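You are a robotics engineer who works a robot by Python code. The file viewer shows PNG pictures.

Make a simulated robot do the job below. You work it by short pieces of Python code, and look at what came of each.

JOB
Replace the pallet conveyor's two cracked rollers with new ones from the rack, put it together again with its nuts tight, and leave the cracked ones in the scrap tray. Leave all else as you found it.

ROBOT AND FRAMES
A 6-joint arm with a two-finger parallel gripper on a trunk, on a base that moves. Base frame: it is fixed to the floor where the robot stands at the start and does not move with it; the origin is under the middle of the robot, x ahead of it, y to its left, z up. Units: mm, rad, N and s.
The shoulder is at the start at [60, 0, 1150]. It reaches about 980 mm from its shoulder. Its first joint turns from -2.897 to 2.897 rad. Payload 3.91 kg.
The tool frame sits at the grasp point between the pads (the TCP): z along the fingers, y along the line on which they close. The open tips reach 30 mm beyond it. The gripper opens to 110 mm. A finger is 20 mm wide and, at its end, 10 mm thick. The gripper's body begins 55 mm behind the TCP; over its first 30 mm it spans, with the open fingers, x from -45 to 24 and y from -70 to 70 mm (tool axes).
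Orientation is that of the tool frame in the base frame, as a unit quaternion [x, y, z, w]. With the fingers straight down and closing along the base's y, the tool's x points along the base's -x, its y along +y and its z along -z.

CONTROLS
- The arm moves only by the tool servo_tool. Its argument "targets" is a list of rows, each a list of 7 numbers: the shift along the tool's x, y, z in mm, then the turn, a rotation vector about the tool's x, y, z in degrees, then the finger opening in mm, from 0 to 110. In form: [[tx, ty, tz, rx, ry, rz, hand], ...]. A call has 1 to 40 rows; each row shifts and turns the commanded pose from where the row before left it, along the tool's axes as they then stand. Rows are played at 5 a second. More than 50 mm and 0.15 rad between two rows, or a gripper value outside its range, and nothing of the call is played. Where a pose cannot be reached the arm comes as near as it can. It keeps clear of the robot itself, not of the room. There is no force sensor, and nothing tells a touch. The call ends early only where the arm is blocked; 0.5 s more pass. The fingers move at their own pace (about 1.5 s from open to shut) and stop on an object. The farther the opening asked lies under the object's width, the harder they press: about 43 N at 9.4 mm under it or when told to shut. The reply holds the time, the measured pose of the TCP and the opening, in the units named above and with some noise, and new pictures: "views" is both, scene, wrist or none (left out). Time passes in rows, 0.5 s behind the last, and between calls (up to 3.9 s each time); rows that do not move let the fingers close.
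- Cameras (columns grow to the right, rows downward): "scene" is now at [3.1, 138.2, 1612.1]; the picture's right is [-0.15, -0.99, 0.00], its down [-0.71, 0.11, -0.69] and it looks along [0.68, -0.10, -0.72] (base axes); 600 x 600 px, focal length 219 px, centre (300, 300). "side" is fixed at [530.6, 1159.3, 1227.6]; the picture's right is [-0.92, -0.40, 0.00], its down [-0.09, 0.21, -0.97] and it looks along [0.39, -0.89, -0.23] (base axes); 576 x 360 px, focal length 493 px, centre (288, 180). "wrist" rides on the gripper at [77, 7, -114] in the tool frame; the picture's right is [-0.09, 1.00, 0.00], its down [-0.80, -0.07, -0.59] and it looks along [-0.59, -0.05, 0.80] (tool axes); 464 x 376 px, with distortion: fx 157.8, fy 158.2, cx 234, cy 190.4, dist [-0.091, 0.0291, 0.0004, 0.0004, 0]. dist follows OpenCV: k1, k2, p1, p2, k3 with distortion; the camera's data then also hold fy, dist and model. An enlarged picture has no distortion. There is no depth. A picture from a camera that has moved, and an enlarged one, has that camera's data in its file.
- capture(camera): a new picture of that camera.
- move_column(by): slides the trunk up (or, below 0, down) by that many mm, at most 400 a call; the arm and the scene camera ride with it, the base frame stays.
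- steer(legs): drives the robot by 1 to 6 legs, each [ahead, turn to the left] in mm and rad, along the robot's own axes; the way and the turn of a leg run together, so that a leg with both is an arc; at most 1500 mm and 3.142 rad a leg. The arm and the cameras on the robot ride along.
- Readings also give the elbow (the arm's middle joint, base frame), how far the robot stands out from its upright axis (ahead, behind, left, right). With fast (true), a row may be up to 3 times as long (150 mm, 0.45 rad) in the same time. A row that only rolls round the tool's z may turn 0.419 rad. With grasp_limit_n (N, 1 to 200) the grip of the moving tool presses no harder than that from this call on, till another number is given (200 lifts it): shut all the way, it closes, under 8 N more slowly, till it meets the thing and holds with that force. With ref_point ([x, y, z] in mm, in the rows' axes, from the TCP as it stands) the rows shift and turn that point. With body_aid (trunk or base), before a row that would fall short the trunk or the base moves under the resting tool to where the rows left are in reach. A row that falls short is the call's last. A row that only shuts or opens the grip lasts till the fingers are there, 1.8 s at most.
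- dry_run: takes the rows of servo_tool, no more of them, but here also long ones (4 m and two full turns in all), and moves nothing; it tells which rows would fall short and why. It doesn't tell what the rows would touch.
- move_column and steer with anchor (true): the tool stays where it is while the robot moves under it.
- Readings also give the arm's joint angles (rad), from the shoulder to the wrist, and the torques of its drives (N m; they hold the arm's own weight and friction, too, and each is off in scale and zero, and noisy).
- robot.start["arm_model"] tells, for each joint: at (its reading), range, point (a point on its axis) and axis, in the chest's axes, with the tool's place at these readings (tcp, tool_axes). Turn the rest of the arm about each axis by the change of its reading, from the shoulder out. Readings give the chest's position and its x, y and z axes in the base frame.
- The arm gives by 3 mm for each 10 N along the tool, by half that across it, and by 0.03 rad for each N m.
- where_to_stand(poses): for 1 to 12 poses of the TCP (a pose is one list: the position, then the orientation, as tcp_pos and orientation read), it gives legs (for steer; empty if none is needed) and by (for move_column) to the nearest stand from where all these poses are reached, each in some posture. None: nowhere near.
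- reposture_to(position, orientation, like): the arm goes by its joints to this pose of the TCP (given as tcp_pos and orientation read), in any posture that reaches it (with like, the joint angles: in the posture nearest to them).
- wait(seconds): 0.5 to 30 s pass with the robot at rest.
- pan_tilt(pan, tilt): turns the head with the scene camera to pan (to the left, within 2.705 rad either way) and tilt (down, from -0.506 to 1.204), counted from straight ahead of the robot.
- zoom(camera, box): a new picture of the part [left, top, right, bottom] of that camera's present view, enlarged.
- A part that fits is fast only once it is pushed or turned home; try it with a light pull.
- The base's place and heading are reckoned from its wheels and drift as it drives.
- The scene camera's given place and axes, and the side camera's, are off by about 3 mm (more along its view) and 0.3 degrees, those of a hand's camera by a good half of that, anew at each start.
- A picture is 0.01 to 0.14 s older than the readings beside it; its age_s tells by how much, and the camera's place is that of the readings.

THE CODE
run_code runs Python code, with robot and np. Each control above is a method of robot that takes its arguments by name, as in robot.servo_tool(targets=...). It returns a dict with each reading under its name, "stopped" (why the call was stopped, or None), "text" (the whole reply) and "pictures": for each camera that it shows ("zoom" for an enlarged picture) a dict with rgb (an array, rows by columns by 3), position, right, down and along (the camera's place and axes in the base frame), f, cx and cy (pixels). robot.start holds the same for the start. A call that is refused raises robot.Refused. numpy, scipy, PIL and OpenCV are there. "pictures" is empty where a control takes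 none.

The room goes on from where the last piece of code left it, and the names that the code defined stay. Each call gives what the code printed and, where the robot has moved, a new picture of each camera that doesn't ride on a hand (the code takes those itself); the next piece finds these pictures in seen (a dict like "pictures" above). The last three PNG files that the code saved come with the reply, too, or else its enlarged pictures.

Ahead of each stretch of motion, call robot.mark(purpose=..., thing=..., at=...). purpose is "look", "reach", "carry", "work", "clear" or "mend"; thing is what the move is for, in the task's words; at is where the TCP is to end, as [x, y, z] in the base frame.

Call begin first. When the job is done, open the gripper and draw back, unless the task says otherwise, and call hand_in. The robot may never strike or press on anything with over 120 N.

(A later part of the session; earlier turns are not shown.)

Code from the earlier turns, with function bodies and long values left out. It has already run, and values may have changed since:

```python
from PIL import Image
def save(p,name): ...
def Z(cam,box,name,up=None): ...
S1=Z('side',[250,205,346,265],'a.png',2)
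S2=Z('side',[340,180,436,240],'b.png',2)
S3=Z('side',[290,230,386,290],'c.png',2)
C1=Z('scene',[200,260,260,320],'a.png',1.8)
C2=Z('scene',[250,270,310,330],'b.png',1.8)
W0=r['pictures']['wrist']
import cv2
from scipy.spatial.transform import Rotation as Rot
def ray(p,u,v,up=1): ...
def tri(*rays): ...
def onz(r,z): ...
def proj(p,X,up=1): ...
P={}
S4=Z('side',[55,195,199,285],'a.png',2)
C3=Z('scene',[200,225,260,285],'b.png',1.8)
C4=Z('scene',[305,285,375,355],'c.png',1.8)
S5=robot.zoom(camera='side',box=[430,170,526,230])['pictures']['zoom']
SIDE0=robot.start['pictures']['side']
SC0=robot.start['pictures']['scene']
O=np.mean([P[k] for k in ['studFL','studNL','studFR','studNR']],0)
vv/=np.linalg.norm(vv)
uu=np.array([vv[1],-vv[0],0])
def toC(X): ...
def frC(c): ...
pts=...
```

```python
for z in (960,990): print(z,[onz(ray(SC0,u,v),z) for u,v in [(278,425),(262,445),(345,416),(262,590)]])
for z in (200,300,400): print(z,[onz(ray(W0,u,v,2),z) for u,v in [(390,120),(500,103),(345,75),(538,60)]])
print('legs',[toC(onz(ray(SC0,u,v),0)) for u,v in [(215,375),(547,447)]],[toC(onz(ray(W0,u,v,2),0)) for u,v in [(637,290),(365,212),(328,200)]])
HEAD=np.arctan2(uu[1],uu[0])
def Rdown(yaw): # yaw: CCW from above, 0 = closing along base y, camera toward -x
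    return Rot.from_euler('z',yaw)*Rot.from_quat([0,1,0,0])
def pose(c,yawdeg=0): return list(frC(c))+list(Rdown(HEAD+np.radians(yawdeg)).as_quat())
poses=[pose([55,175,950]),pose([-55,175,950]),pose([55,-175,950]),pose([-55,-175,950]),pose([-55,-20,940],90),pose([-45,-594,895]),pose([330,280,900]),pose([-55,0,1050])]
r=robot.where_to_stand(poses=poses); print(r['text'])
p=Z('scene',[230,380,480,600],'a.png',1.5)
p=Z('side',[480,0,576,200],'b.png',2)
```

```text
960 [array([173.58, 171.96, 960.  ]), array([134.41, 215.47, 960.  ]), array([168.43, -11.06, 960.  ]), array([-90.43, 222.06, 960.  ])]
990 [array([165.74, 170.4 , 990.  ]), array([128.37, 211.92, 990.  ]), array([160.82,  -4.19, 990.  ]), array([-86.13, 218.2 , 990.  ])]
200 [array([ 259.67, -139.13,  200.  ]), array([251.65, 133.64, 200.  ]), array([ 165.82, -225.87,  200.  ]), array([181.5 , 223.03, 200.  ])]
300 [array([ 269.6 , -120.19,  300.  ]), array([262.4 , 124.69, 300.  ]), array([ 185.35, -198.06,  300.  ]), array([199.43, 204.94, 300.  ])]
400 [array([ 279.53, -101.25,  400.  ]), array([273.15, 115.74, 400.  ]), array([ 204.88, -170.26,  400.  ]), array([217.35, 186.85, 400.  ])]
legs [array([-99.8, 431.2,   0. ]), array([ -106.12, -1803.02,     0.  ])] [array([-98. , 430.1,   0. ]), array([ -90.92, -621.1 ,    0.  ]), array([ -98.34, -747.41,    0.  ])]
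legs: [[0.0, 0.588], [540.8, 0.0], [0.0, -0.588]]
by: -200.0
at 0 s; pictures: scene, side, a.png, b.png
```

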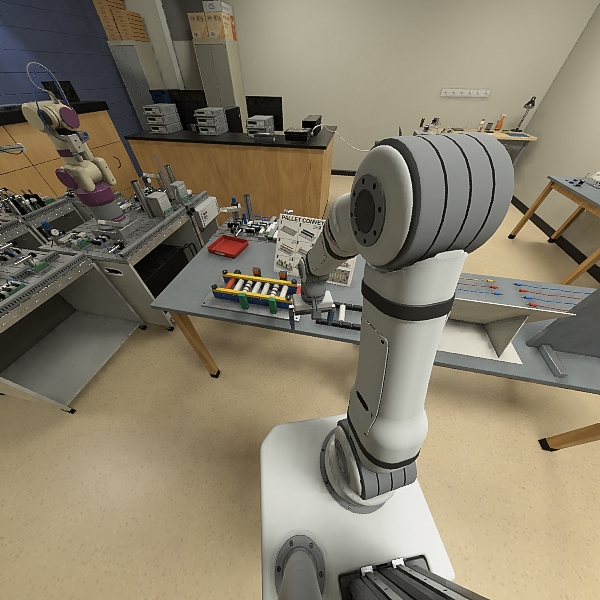

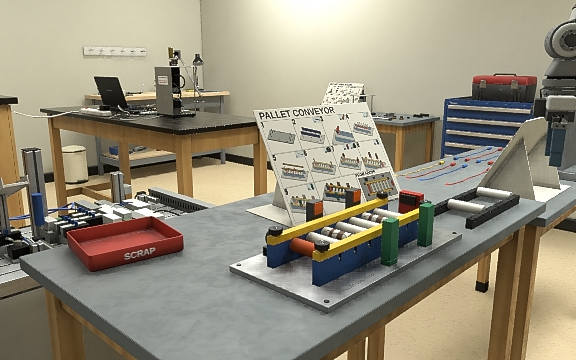

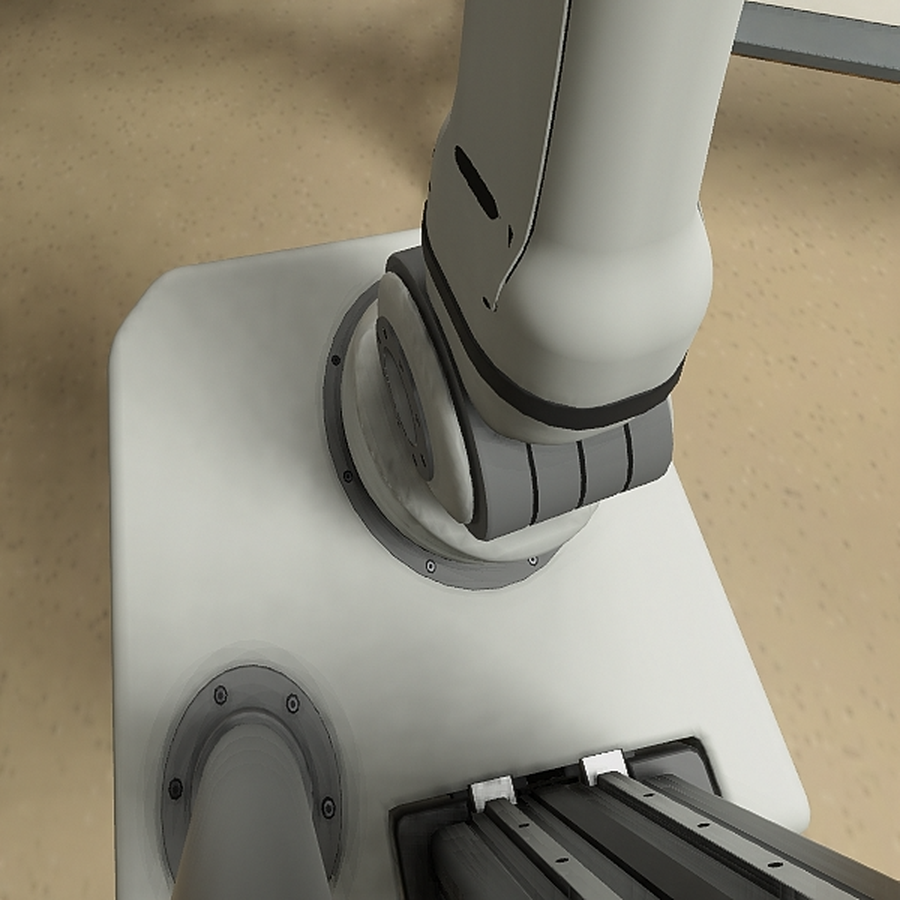

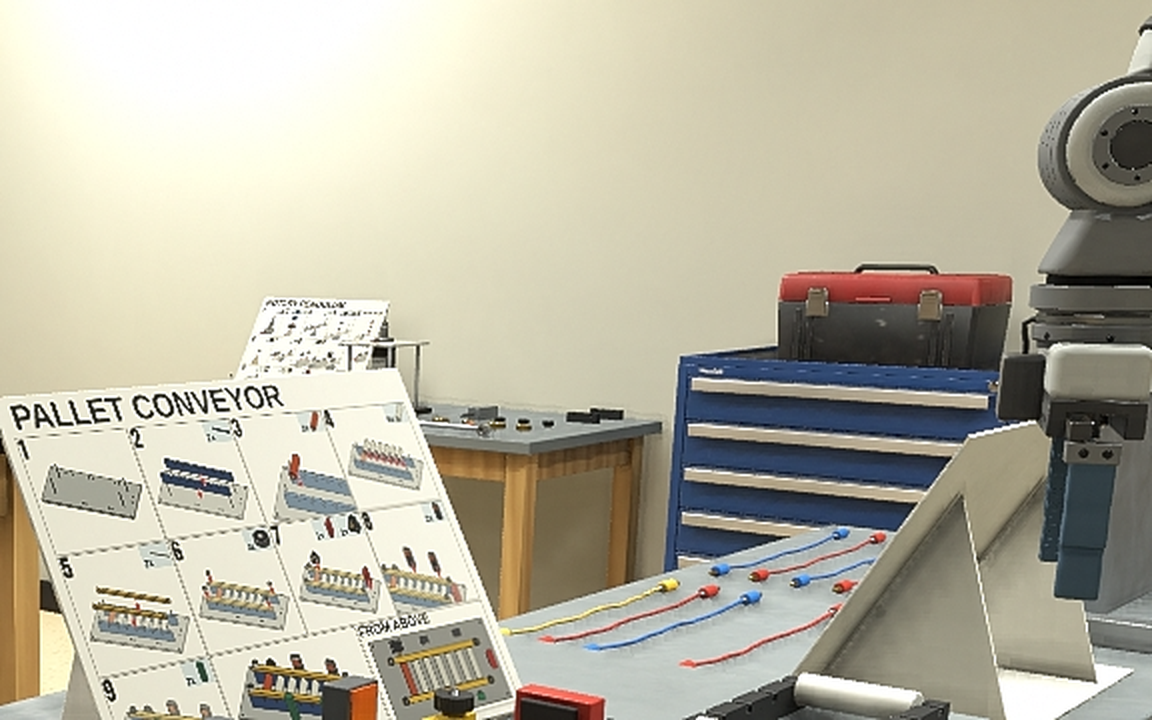

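```python
goal=frC([-425,50,0]); x0,y0,h0=robot.start['robot x, y, heading']
d=goal[:2]-[x0,y0]; a=np.arctan2(d[1],d[0]); L=np.linalg.norm(d)
tcp_end=goal+433*uu+38*vv+[0,0,1064]
robot.mark(purpose='reach',thing='pallet conveyor',at=[float(v) for v in tcp_end])
r=robot.steer(legs=[[0,float(a-h0)],[float(L),0],[0,float(HEAD-a)]])
print(r['text']); last=r
```

```text
time: 10.1
tcp_pos: [820.1, 348.6, 1062.9]
orientation: [0.173, 0.985, -0.001, 0.0]
gripper_width: 110.1
joint angles: [-0.103, 0.197, 0.0, 2.274, -0.003, 0.67, 0.105]
joint torques: [0.39, -12.16, -0.36, -6.95, -0.02, 0.1, 0.03]
elbow: [568.0, 414.8, 1533.4]
trunk travel left (down, up): [-575.0, 35.0]
robot x, y, heading: [396.3, 461.4, -0.353]
stands out: [485.0, 260.0, 263.0, 263.0]
chest position: [400.3, 462.8, 1149.4]
chest axes: [[0.9392, -0.3434, -0.0007], [0.3434, 0.9392, -0.0002], [0.0008, -0.0001, 1.0]]
head pan, tilt: [-0.148, 0.806]
at 10 s; pictures: scene, side
```

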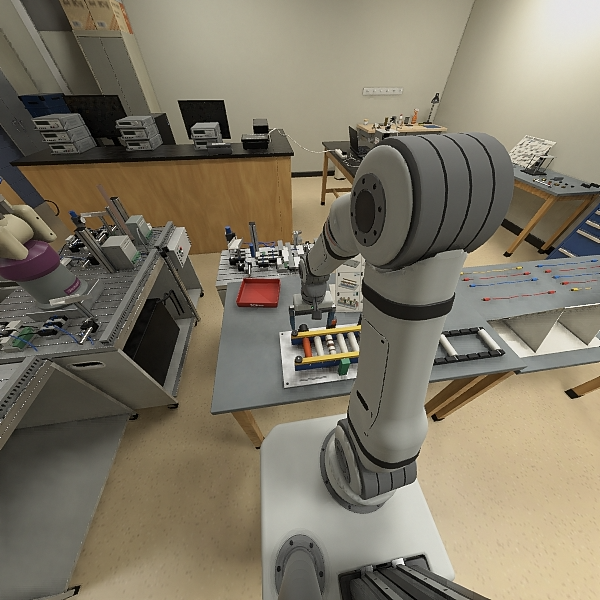

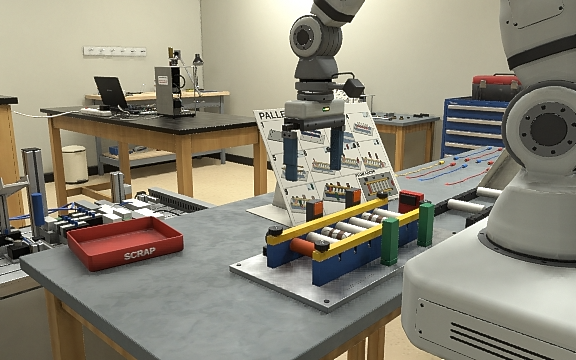

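```python
D1=Z('scene',[275,315,365,405],'a.png',1.8)
D2=Z('scene',[425,305,515,395],'b.png',1.8)
r=robot.capture(camera='wrist'); W1=r['pictures']['wrist']; Image.fromarray(W1['rgb']).resize((1392,1128),Image.LANCZOS).save('c.png')
print(toC([396.3,461.4,0]))
for k in ['studFL','studNL','studFR','studNR']: print(k,proj(D1,P[k],1.8),proj(W1,P[k],3))
```

```text
[-441.78   78.62    0.  ]
studFL [215.45 172.02] [803.4  512.18]
studNL [264.89 482.13] [810.06 299.98]
studFR [1272.06   48.04] [259.35 554.2 ]
studNR [1418.92  332.01] [114.41 375.87]
at 10 s; pictures: a.png, b.png, c.png
```

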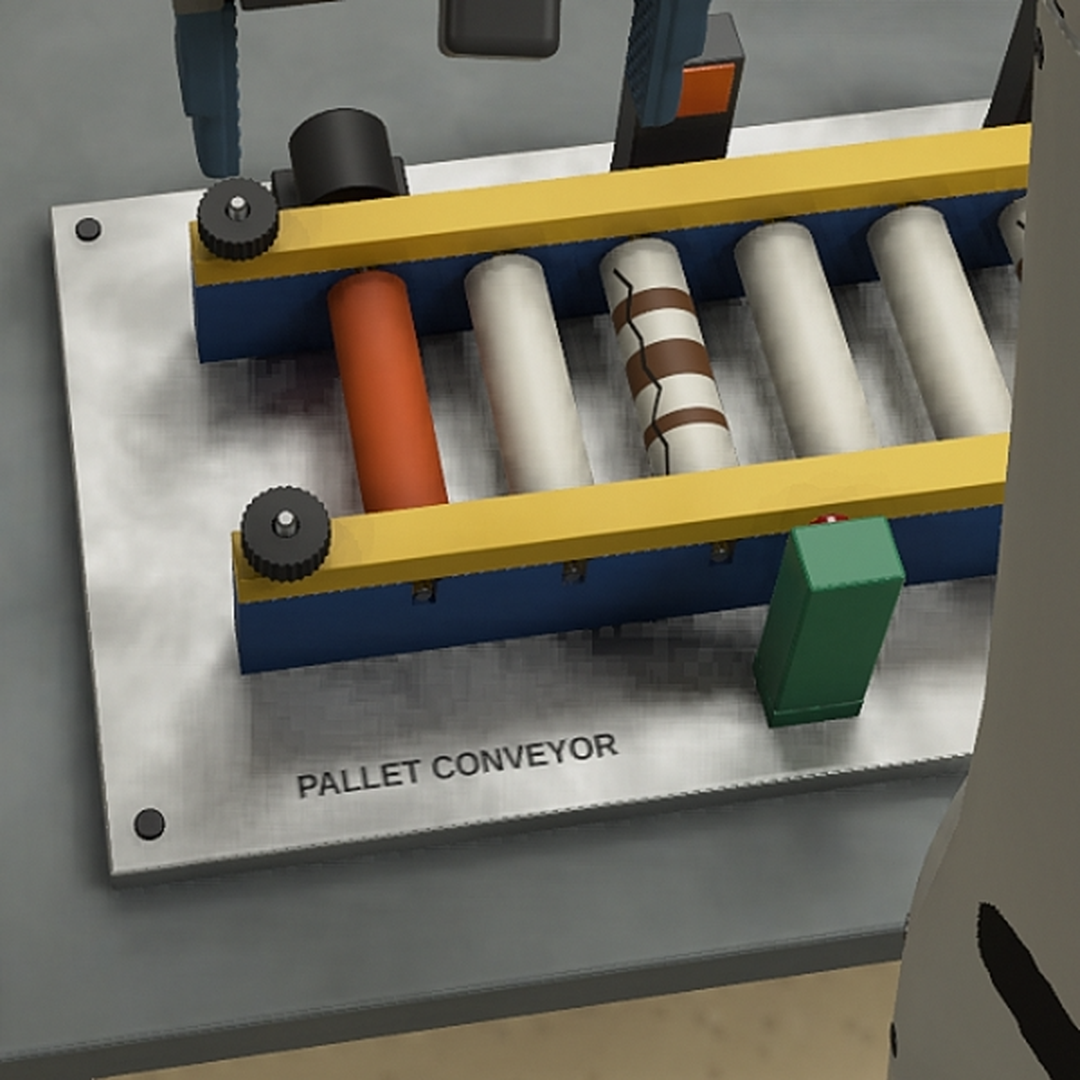

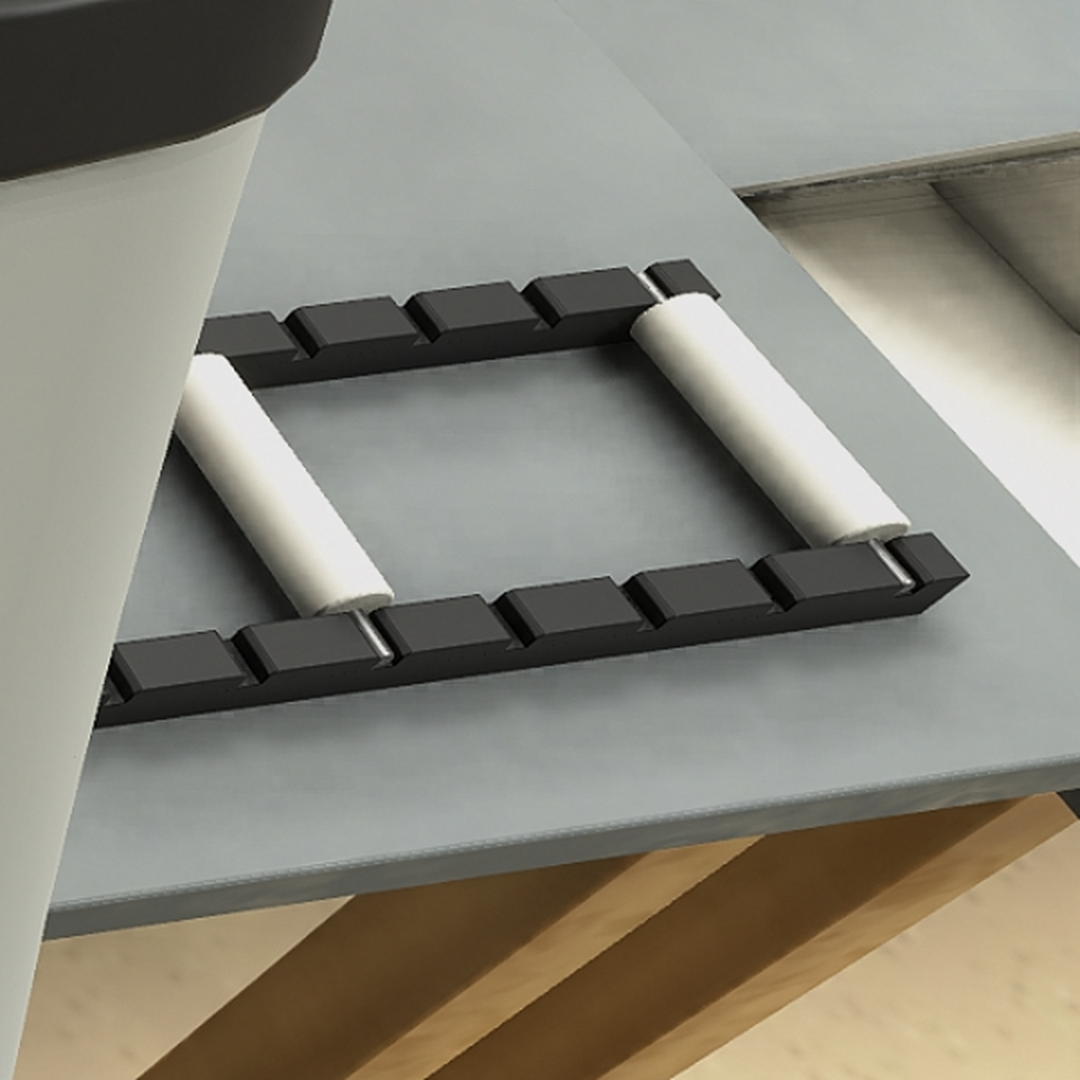

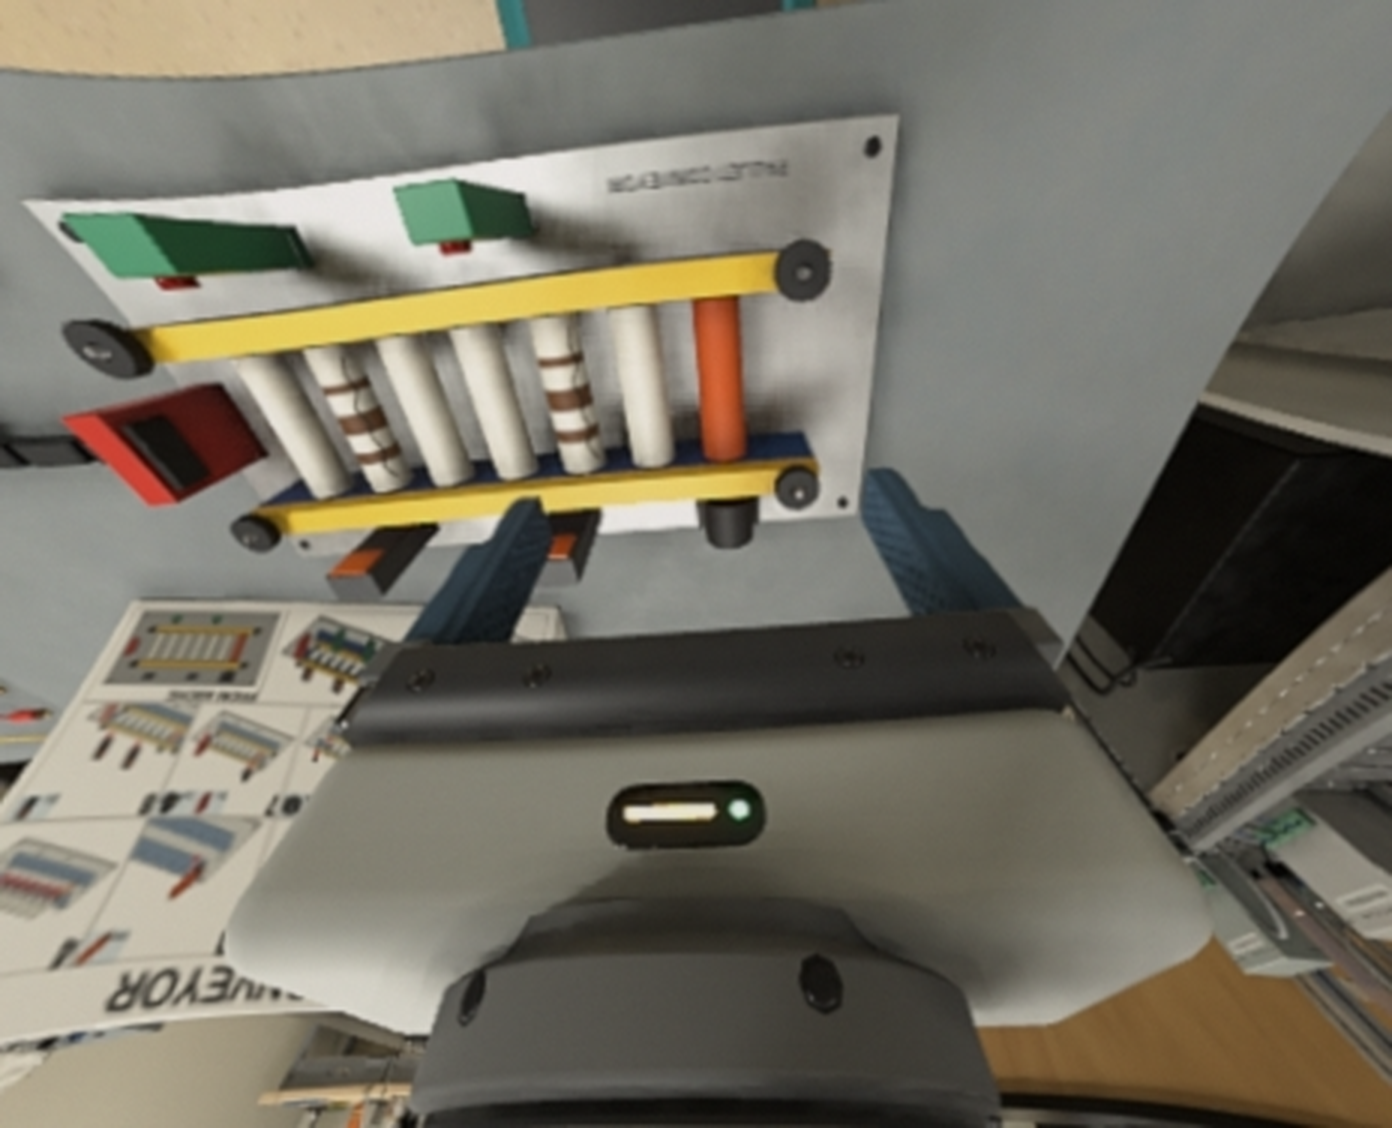

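```python
from PIL import ImageDraw
def zc(cam,u,v,half):
    return robot.zoom(camera=cam,box=[float(u-half),float(v-half),float(u+half),float(v+half)])['pictures']['zoom']
def grid(p,up=1.5,step=50):
    im=Image.fromarray(p['rgb']); im=im.resize((int(im.width*up),int(im.height*up)),Image.LANCZOS); return im
def mosaic(ims,name,cols=2):
    w=max(i.width for i in ims);h=max(i.height for i in ims);rows=(len(ims)+cols-1)//cols
    M=Image.new('RGB',(w*cols,h*rows))
    for k,i in enumerate(ims): M.paste(i,((k%cols)*w,(k//cols)*h))
    M.save(name); print(name,'tile',w,h)
WZ={k:zc('wrist',u/3,v/3,30) for k,(u,v) in dict(FL=(798,490),NL=(803,272),FR=(250,535),NR=(97,350)).items()}
mosaic([grid(p,1) for p in WZ.values()],'a.png')
for p in WZ.values(): print(p['rgb'].shape,p['f'],p['cx'],p['cy'],p['position'],p['along'])
D3=Z('scene',[280,320,330,370],'b.png',1.8)
```

```text
a.png tile 464 380
(380, 464, 3) 978.3 28.7 361.8 [ 748.6  382.9 1176.5] [ 0.54 -0.25 -0.8 ]
(380, 464, 3) 896.6 28.6 782.5 [ 748.6  382.9 1176.5] [ 0.54 -0.25 -0.8 ]
(380, 464, 3) 930.3 1180.0 267.5 [ 748.6  382.9 1176.5] [ 0.54 -0.25 -0.8 ]
(380, 464, 3) 918.3 1478.5 648.0 [ 748.6  382.9 1176.5] [ 0.54 -0.25 -0.8 ]
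at 10 s; pictures: a.png, b.png
```

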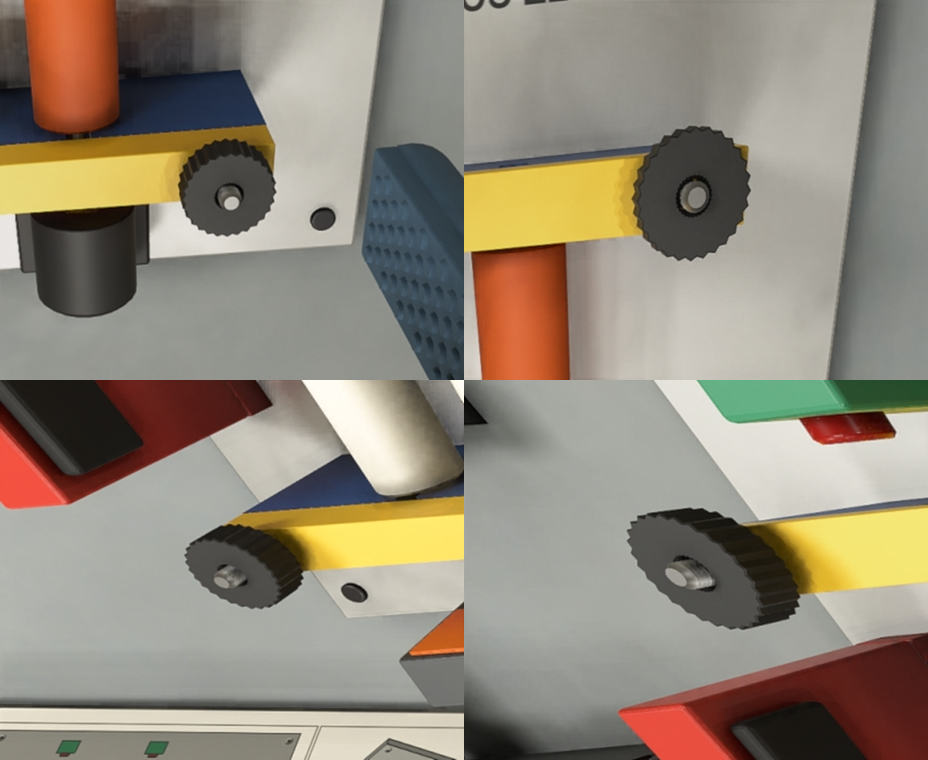

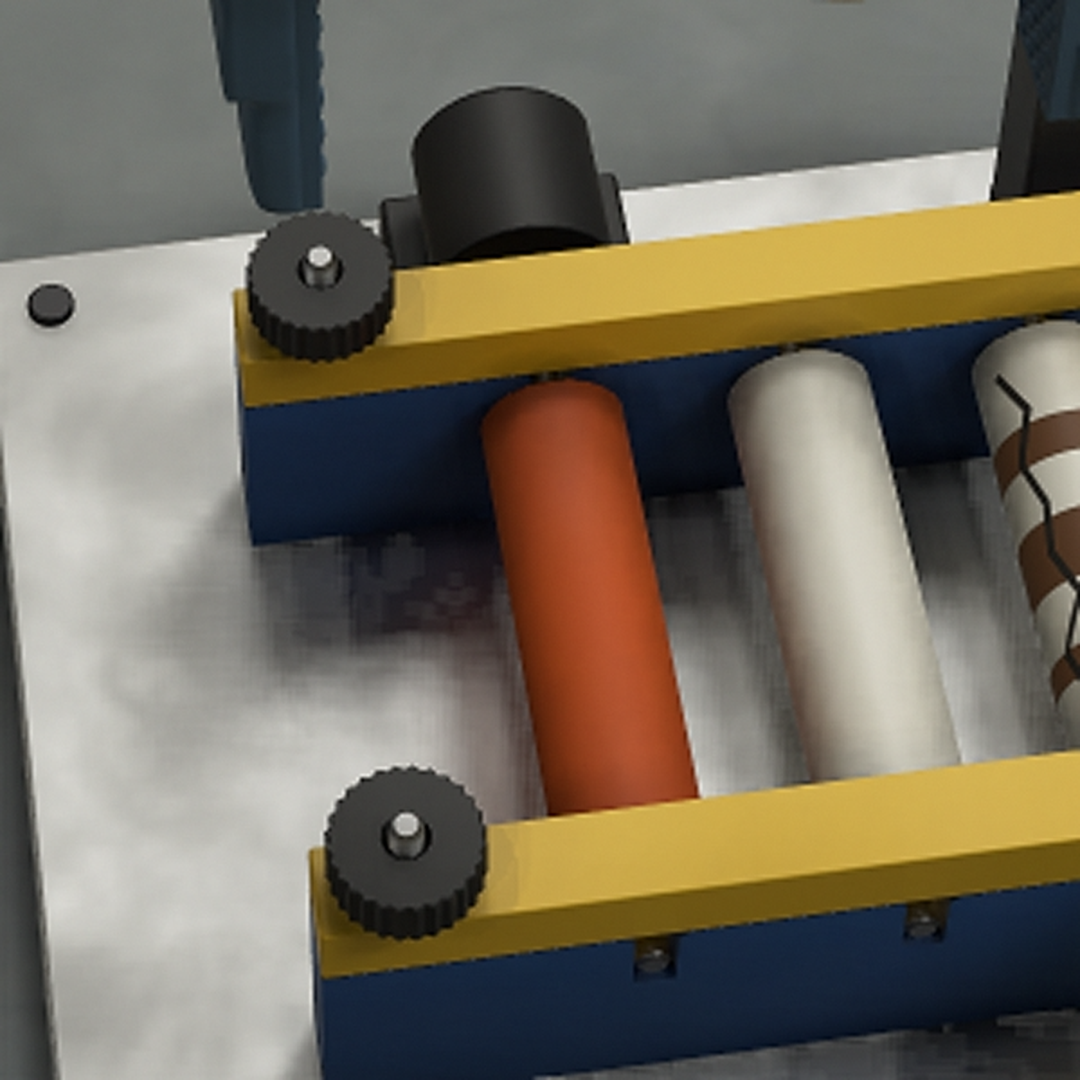

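```python
from scipy.optimize import least_squares
obsW=dict(FL=(231.5,202.5),NL=(696.5-464,196.5),FR=(222.5,579-380),NR=(676-464,576-380))
for k,(u,v) in obsW.items(): print(k,toC(onz(ray(WZ[k],u,v),937.3)))
for k,(u,v) in dict(FL=(319,258),NL=(406,825)).items():
    print('scene',k,toC(onz(ray(D3,u,v,1.8),937.3)), 'tri',toC(tri(ray(D3,u,v,1.8),ray(WZ[k],*obsW[k]))[0]))
print('rack ax3',toC(onz(ray(D2,384,656,1.8),869.1)),'ax7',toC(onz(ray(D2,908,585,1.8),869.1)), toC(onz(ray(D2,643,277,1.8),871)))
# PnP of the wrist camera on the stud rectangle
obj=np.array([[55,174.5,0],[-55,174.5,0],[55,-174.5,0],[-55,-174.5,0]])
def res(x):
    R=Rot.from_rotvec(x[3:6]).as_matrix()
    out=[]
    for o,k in zip(obj,['FL','NL','FR','NR']):
        out+=list(proj(WZ[k],frC(R@o+x[:3]))-obsW[k])
    return out
s=least_squares(res,[0,0,937,0,0,0]);print(s.x[:3],np.degrees(s.x[3:]),s.fun)
def res2(x): return res(np.r_[x[:3],0,0,x[3]])
s=least_squares(res2,[0,0,937,0]);print(s.x[:3],np.degrees(s.x[3:]),s.fun)
# finger views from the side camera
F1=Z('side',[270,95,366,190],'a.png',2)
```

```text
FL [ 43.35 172.23 937.3 ]
NL [-66.36 171.79 937.3 ]
FR [  43.08 -175.21  937.3 ]
NR [ -65.41 -176.59  937.3 ]
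scene FL [ 42.12 169.65 937.3 ] tri [ 39.3  170.56 942.9 ]
scene NL [-67.43 169.79 937.3 ] tri [-66.91 170.75 937.52]
rack ax3 [-120.11 -417.75  869.1 ] ax7 [-121.08 -597.86  869.1 ] [  -0.71 -597.01  871.  ]
[-11.03  -2.62 936.78] [0.17 0.34 0.13] [-0.93  0.27  0.21 -0.22  1.05  1.64 -0.22 -1.28]
[-11.01  -2.45 936.51] [0.11] [-0.71 -0.23  0.16 -0.1  -0.22  2.5   0.62 -1.65]
at 10 s; pictures: a.png
```

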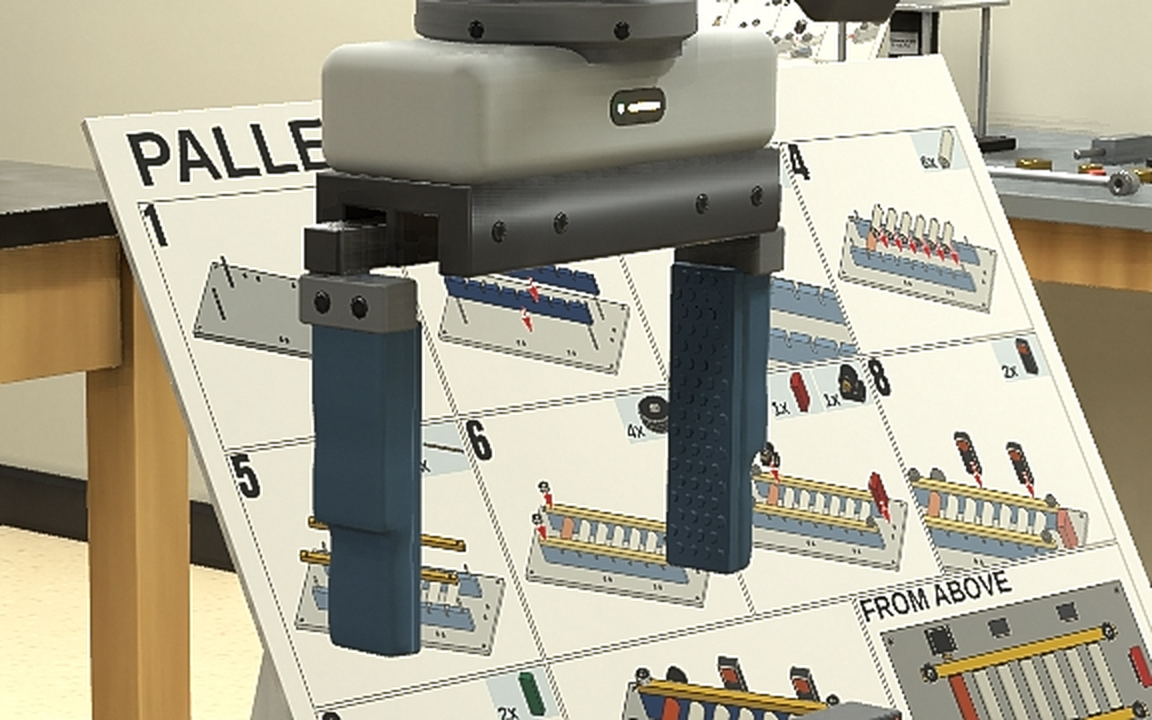

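```python
O_w=O.copy(); uu_w=uu.copy(); vv_w=vv.copy()     # the side camera's (world) conveyor frame
def frW(c): return O_w+c[0]*uu_w+c[1]*vv_w+np.array([0,0,c[2]])
def toW(X): X=np.array(X)-O_w; return np.array([X@uu_w,X@vv_w,X[2]])
O=O_w+(-11.3)*uu_w+(-2.9)*vv_w
HEAD=np.arctan2(uu_w[1],uu_w[0])+np.radians(0.08); uu=np.array([np.cos(HEAD),np.sin(HEAD),0]); vv=np.array([-uu[1],uu[0],0])
def Rt(yaw,tilt=0):  # yaw deg CCW in conveyor axes; tilt deg about tool x
    return Rdown(HEAD+np.radians(yaw))*Rot.from_euler('x',tilt,degrees=True)
def meas(r,ref=None):
    c=toC(r['tcp_pos']); R=Rot.from_quat(r['orientation'])
    y=R.apply([0,1,0]); yaw=np.degrees(np.arctan2(-(y@uu),y@vv))
    if ref is None: ref=ST['s'][3]
    yaw=ref+((yaw-ref+180)%360-180)
    z=R.apply([0,0,1])
    return np.r_[c,yaw,np.degrees(z@uu),np.degrees(z@vv)]
ST={'s':np.array([0,0,0,0,110,0.])}
m=meas(last); print(m)
# commanded state: u,v,z,yaw,opening,tilt
ST['s']=np.array([m[0],m[1],m[2],m[3],110,0.]); ST['p']=np.array(last['tcp_pos'],float); ST['R']=Rot.from_quat(last['orientation'])
def mkrows(states):
    p,R=ST['p'],ST['R']; rows=[]
    for s in states:
        p2=frC(s[:3]); R2=Rt(s[3],s[5])
        t=R.inv().apply(p2-p); w=(R.inv()*R2).as_rotvec(degrees=True)
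        t[np.abs(t)<1e-6]=0; w[np.abs(w)<1e-6]=0
        rows.append([float(x) for x in np.r_[t,w,np.clip(s[4],0,110)]]); p,R=p2,R2
    return rows,p,R
LOG=[]
def report(r):
    m=meas(r); s=ST['s']
    print(f"t={r['time']} stop={r['stopped']} cmd={s[:5]} meas={m} w={r['gripper_width']} j7={r['joint angles'][6]} tq={np.array(r['joint torques'])} trunk={r['trunk travel left (down, up)'][1]}")
def play(states,**kw):
    global last
    states=[np.array(s,float) for s in states]
    for i in range(0,len(states),40):
        ch=states[i:i+40]; rows,p,R=mkrows(ch)
        r=robot.servo_tool(targets=rows,**kw); last=r
        ST['s']=ch[-1].copy(); ST['p']=p; ST['R']=R
        LOG.append((ST['s'].copy(),{k:v for k,v in r.items() if k!='pictures'})); report(r)
        if r['stopped']: print(r['text']); raise RuntimeError('stopped')
    return r
def ss(t): t=np.clip(t,0,1); return t*t*(3-2*t)
def trap(t,a=0.2):
    t=np.clip(t,0,1); v=1/(1-a)
    return np.where(t<a,v*t*t/(2*a),np.where(t>1-a,1-v*(1-t)**2/(2*a),v*(t-a/2)))
def line(s0,n,ease=ss,**ch):
    s1=np.array(s0,float).copy()
    for k,v in ch.items(): s1[dict(u=0,v=1,z=2,yaw=3,w=4,tilt=5)[k]]=v
    return [s0+(s1-s0)*float(ease((i+1)/n)) for i in range(n)]
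def lin(t): return t
def dry(states):
    rows,_,_=mkrows(states); print(robot.dry_run(targets=rows)['text'])
path1=line(ST['s'],22,ease=lambda t:trap(t,0.15),u=-55,v=174.5,z=982,yaw=-148,w=44)
dry(path1)
```

```text
[   6.23  123.54 1062.9     0.4     0.02   -0.11]
every row is in reach
at 10 s; pictures: scene, side
```

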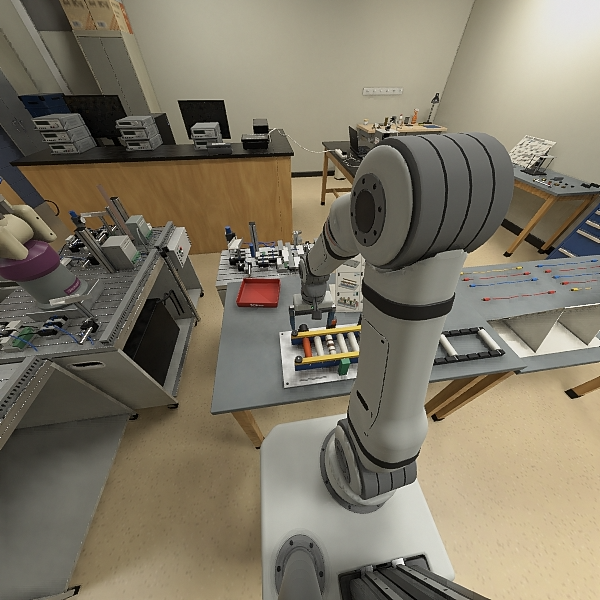

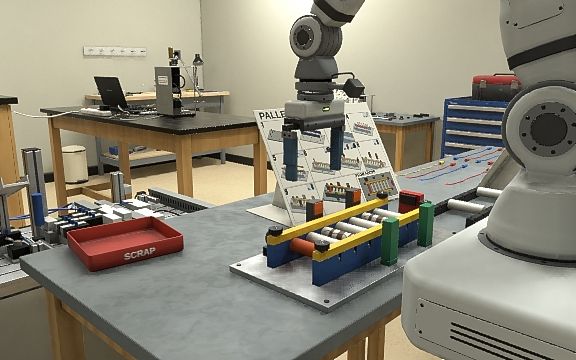

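```python
def mark(purpose,thing,c): robot.mark(purpose=purpose,thing=thing,at=[round(float(x),1) for x in frC(c[:3])])
mark('reach','near-left nut',[-55,174.5,951])
r=play(path1)
def wz(c,half=30):
    p=robot.capture(camera='wrist')['pictures']['wrist']; u,v=proj(p,frC(c)); return zc('wrist',u,v,half)
def sz(c,hw=48,hh=30):
    u,v=proj(SIDE0,frW(c)); return robot.zoom(camera='side',box=[float(u-hw),float(v-hh),float(u+hw),float(v+hh)])['pictures']['zoom']
def cz(c,half=50):
    p=robot.capture(camera='scene')['pictures']['scene']; u,v=proj(p,frC(c)); return zc('scene',u,v,half)
def show(p,name,up=2,marks=(),side=False):
    im=grid(p,up); d=ImageDraw.Draw(im)
    for c in marks:
        u,v=proj(p,frW(c) if side else frC(c),up); d.line([u-7,v,u+7,v],fill=(255,0,0)); d.line([u,v-7,u,v+7],fill=(255,0,0))
    if name: im.save(name)
    return im
A=wz([-55,174.5,942],38); show(A,'a.png',2,[[-55,174.5,937.3]])
B=sz([-55,174.5,945]); show(B,'b.png',2,[[-55,174.5,937.3]],side=True)
print(proj(A,frC([-55,174.5,937.3]),2))
```

```text
t=15.2 stop=None cmd=[ -55.   174.5  982.  -148.    44. ] meas=[ -54.94  174.68  980.9  -148.2     0.05    0.15] w=43.8 j7=2.861 tq=[  0.33 -12.7    0.1   -4.78  -0.01  -0.07   0.04] trunk=35.0
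[463.55 367.6 ]
at 15 s; pictures: scene, side, a.png, b.png
```

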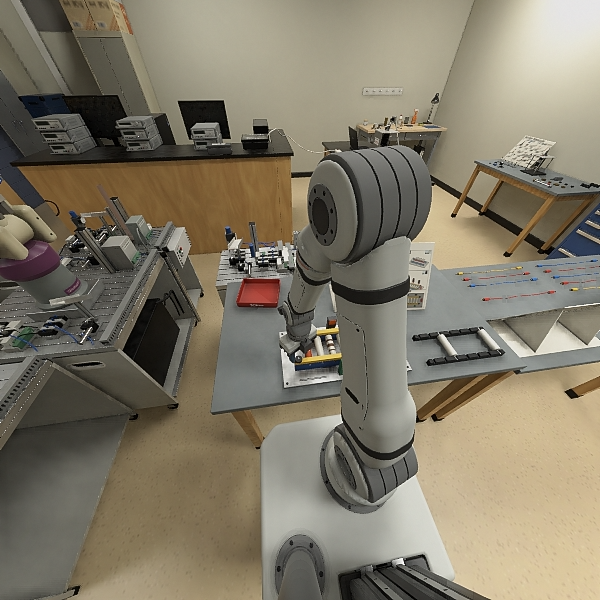

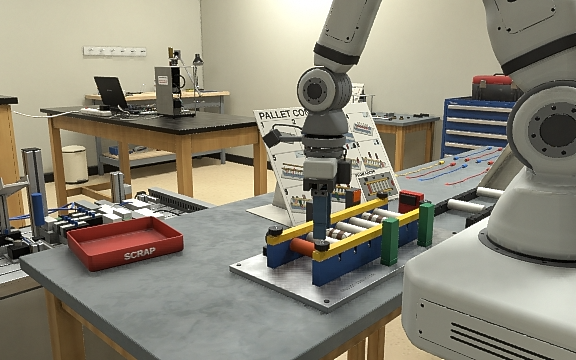

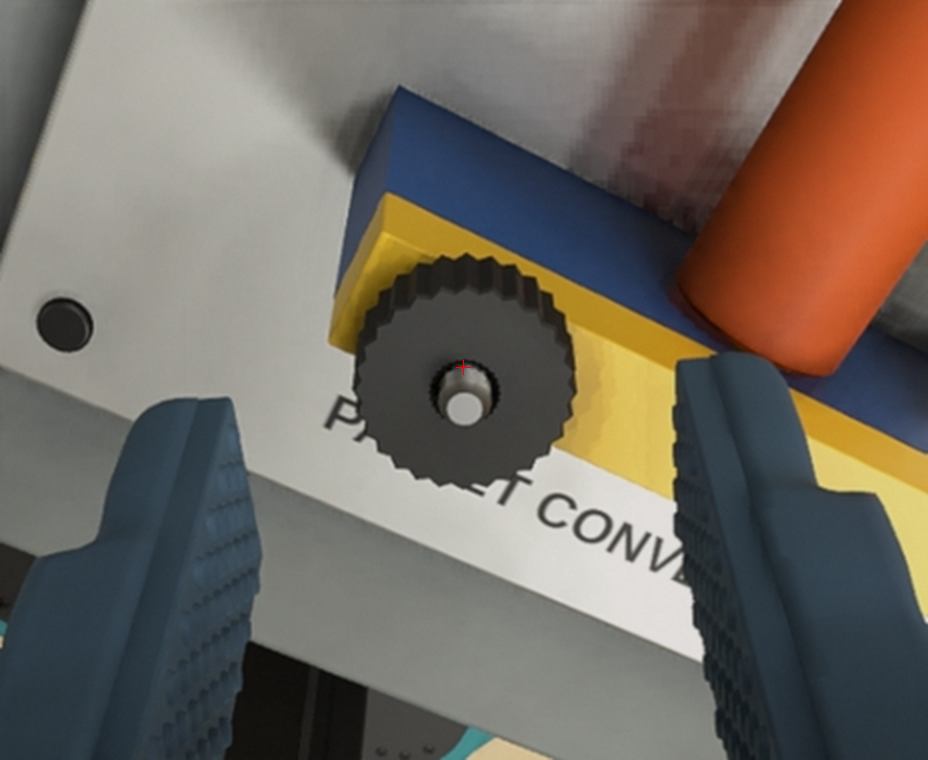

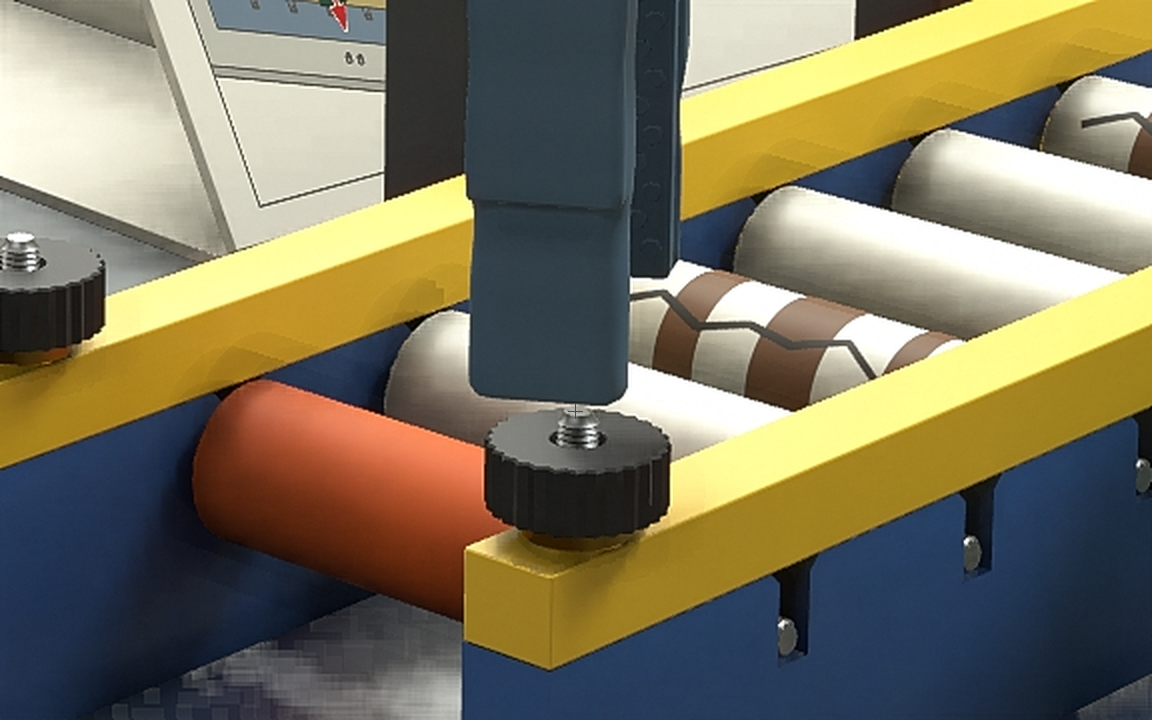

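```python
def toolpt(r,t): return np.array(r['tcp_pos'])+Rot.from_quat(r['orientation']).apply(t)
for t in [(10,22,30),(10,-22,30),(-10,22,30),(-10,-22,30),(10,32,30),(10,-32,30)]: print(t,proj(A,toolpt(last,t),2))
print(A['position'],toolpt(last,[77,7,-114]),A['age_s'])
for i in range(3):
    p=robot.capture(camera='wrist'); print(p['pictures']['wrist']['position'],p['pictures']['wrist']['along']*100,p.get('tcp_pos'))
print(toC(onz(ray(A,463.5,408.5,2),937.3)))
print('tri',toC(tri(ray(A,463.5,408.5,2),ray(WZ['NL'],*obsW['NL']))[0]))
A2=wz([-55,174.5,942],38); show(A2,'a.png',2,[[-55,174.5,937.3]]+[toC(toolpt(last,t)) for t in [(10,22,30),(10,-22,30),(-10,22,30),(-10,-22,30)]])
C=cz([-55,174.5,945],30); show(C,'b.png',1.5,[[-55,174.5,937.3]])
```

```text
(10, 22, 30) [675.1  314.86]
(10, -22, 30) [234.39 350.84]
(-10, 22, 30) [676.   491.18]
(-10, -22, 30) [266.39 522.15]
(10, 32, 30) [777.15 306.53]
(10, -32, 30) [136.08 358.87]
[ 854.4  426.2 1095.3] [ 857.15  426.01 1095.06] 0.023
[ 854.4  426.2 1095.3] [-58.85  -6.36 -80.6 ] None
[ 854.4  426.2 1095.3] [-58.85  -6.36 -80.6 ] None
[ 854.4  426.2 1095.3] [-58.85  -6.36 -80.6 ] None
[-59.45 172.27 937.3 ]
tri [-55.67 173.7  945.08]
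at 15 s; pictures: a.png, b.png
```

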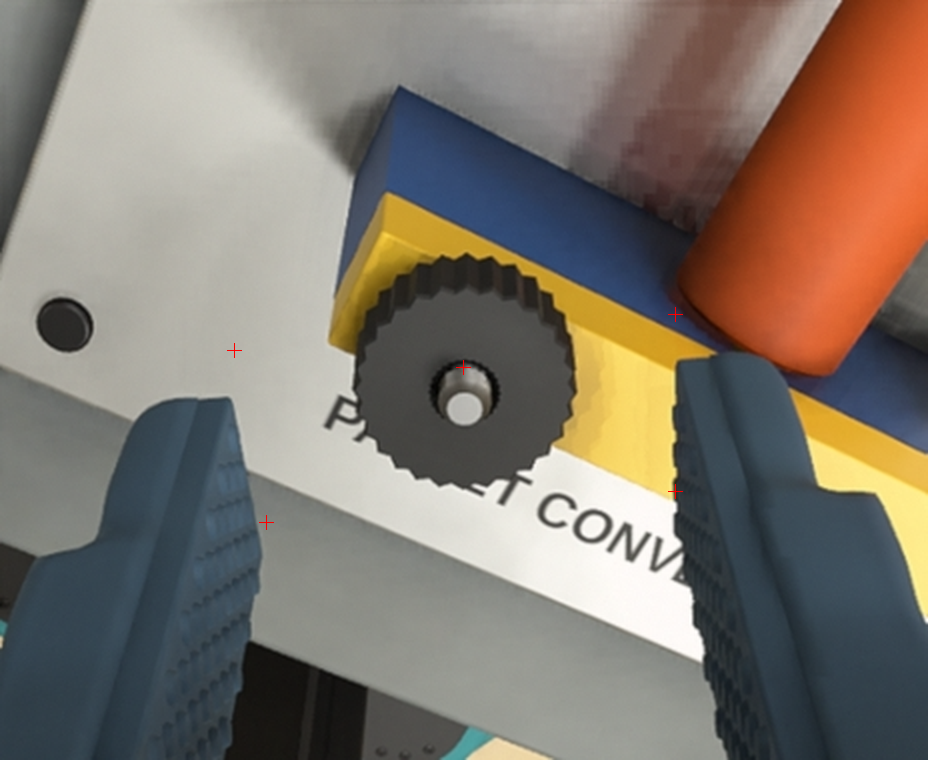

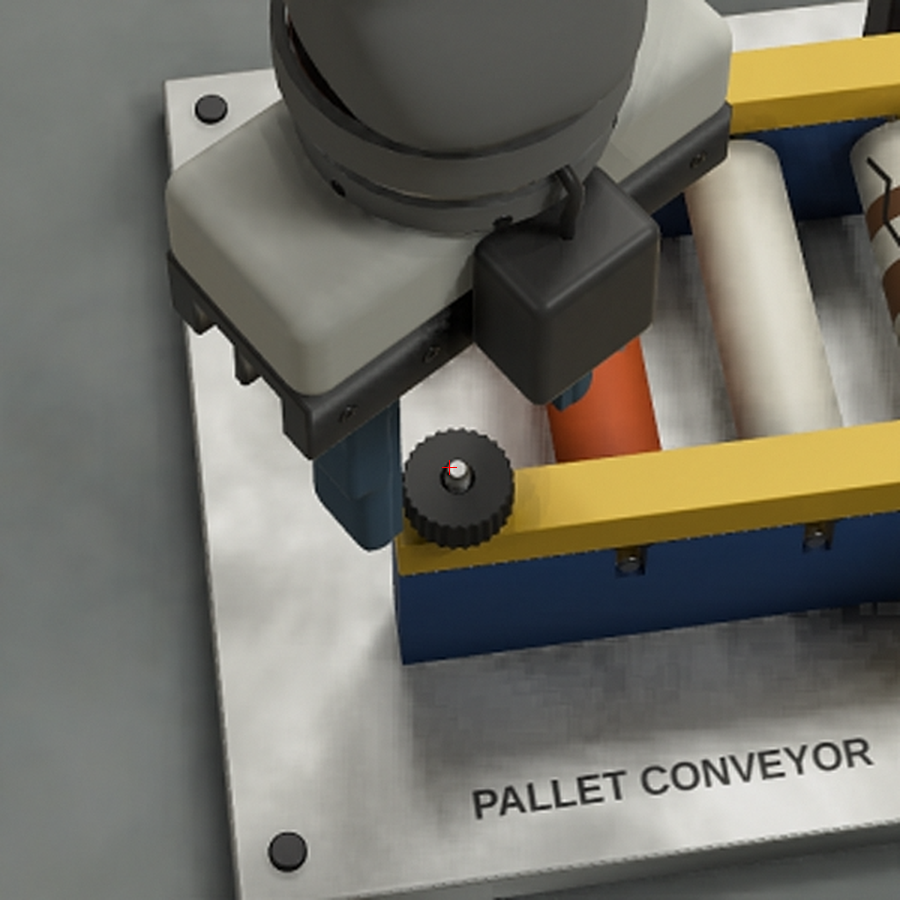

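```python
def tC(r,t): return toC(toolpt(r,t))
for t in [(10,32,30),(-10,32,30),(10,-32,30),(-10,-32,30),(-10,22,30),(-10,-22,30)]: print(t,proj(SIDE0 if 0 else B,frW(tC(last,t)),2))
# nut geometry from the side view (NL nut)
cam=toW(B['position']); dv=np.array([-55,174.5,0])-cam; dv[2]=0; dv/=np.linalg.norm(dv); rt=np.array([dv[1],-dv[0],0])
sc=np.linalg.norm(proj(B,frW(np.array([-55,174.5,930])+rt),2)-proj(B,frW([-55,174.5,930]),2)); print('px/mm',sc,'nut dia',(671-485)/sc,'stud',(599-556)/sc,'hole',(606-550)/sc,'collar',(640-518)/sc)
def zat(p,c,vpix,up=2,f=frW):
    zs=np.linspace(840,1100,2601); vs=[proj(p,f([c[0],c[1],z]),up)[1] for z in zs]; return float(np.interp(vpix,vs[::-1],zs[::-1]))
fr=np.array([-55,174.5,0])-13*dv
print('nut top',zat(B,[-55,174.5],438),'front top',zat(B,fr,473),'front bottom',zat(B,fr,538),'collar bottom',zat(B,np.array([-55,174.5,0])-8.5*dv,550),'stud',zat(B,[-55,174.5],411))
def camintool(p,r):
    R=Rot.from_quat(r['orientation']); return R.inv().apply(p['position']-np.array(r['tcp_pos'])),R.inv().as_matrix()@np.array([p['right'],p['down'],p['along']]).T
np.set_printoptions(precision=4)
R1=LOG[0][1]
for p,r in [(W0,robot.start),(W1,dict(tcp_pos=[820.1,348.6,1062.9],orientation=[0.173,0.985,-0.001,0])),(A,last)]: print(*camintool(p,r),sep='\n')
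print(last['orientation'],last['tcp_pos'])
np.set_printoptions(precision=2)
```

```text
(10, 32, 30) [538.77 243.59]
(-10, 32, 30) [675.66 253.24]
(10, -32, 30) [467.18 391.73]
(-10, -32, 30) [614.18 402.88]
(-10, 22, 30) [666.64 275.2 ]
(-10, -22, 30) [624.4 378. ]
px/mm 7.124741497345629 nut dia 26.106210319250962 stud 6.035306686708555 hole 7.859934289666956 collar 17.1234282739173
nut top 933.3836348615696 front top 933.1059018553742 front bottom 923.5319530574349 collar bottom 919.9820725427699 stud 937.4003375271045
[  76.6    7.8 -113.6]
[[-0.0878 -0.8012 -0.5918]
 [ 0.9961 -0.071  -0.0515]
 [-0.0007 -0.5941  0.8044]]
[  78.8695    7.6592 -113.6426]
[[-0.0907 -0.8002 -0.5928]
 [ 0.9959 -0.0731 -0.0536]
 [-0.0003 -0.5952  0.8035]]
[  74.344     6.2691 -114.2489]
[[-0.0878 -0.8017 -0.5912]
 [ 0.9962 -0.0697 -0.0533]
 [ 0.0014 -0.5935  0.8048]]
[0.995, 0.1, 0.001, -0.001] [780.5, 417.8, 980.9]
at 15 s; pictures: none, as the robot has not moved
```

```python
CAL=[]  # (pose readings, zoom picture, pixel, what)
CAL.append((dict(tcp_pos=[820.1,348.6,1062.9],orientation=[0.173,0.985,-0.001,0]),WZ,obsW))
hoverNL=(dict(tcp_pos=last['tcp_pos'],orientation=last['orientation']),A)
p=line(ST['s'],5,z=952.8,w=36,u=-55,v=174.5)
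p+=line(p[-1],1,w=14)
r=play(p)
G0=wz([-55,174.5,932],38); gr0=dict(tcp_pos=last['tcp_pos'],orientation=last['orientation']); show(G0,'a.png',2)
mark('work','near-left nut',[-55,174.5,953])
p=line(ST['s'],10,ease=lambda t:trap(t,0.2),yaw=32)
r=play(p)
G1=wz([-55,174.5,932],38); gr1=dict(tcp_pos=last['tcp_pos'],orientation=last['orientation']); show(G1,'b.png',2)
B1=sz([-55,174.5,945]); show(B1,'c.png',2)
```

```text
t=17.3 stop=None cmd=[ -55.   174.5  952.8 -148.    14. ] meas=[ -56.16  174.23  952.5  -148.31   -0.1     0.21] w=24.4 j7=2.855 tq=[  0.45 -14.14  -0.02  -3.73   0.02  -0.17   0.09] trunk=35.0
t=19.7 stop=None cmd=[-55.  174.5 952.8  32.   14. ] meas=[-55.93 175.06 954.1   31.8    0.1   -0.21] w=24.4 j7=-0.257 tq=[  0.44 -13.71  -0.1   -3.72  -0.17  -0.15   0.09] trunk=35.0
at 20 s; pictures: scene, side, a.png, b.png, c.png
```

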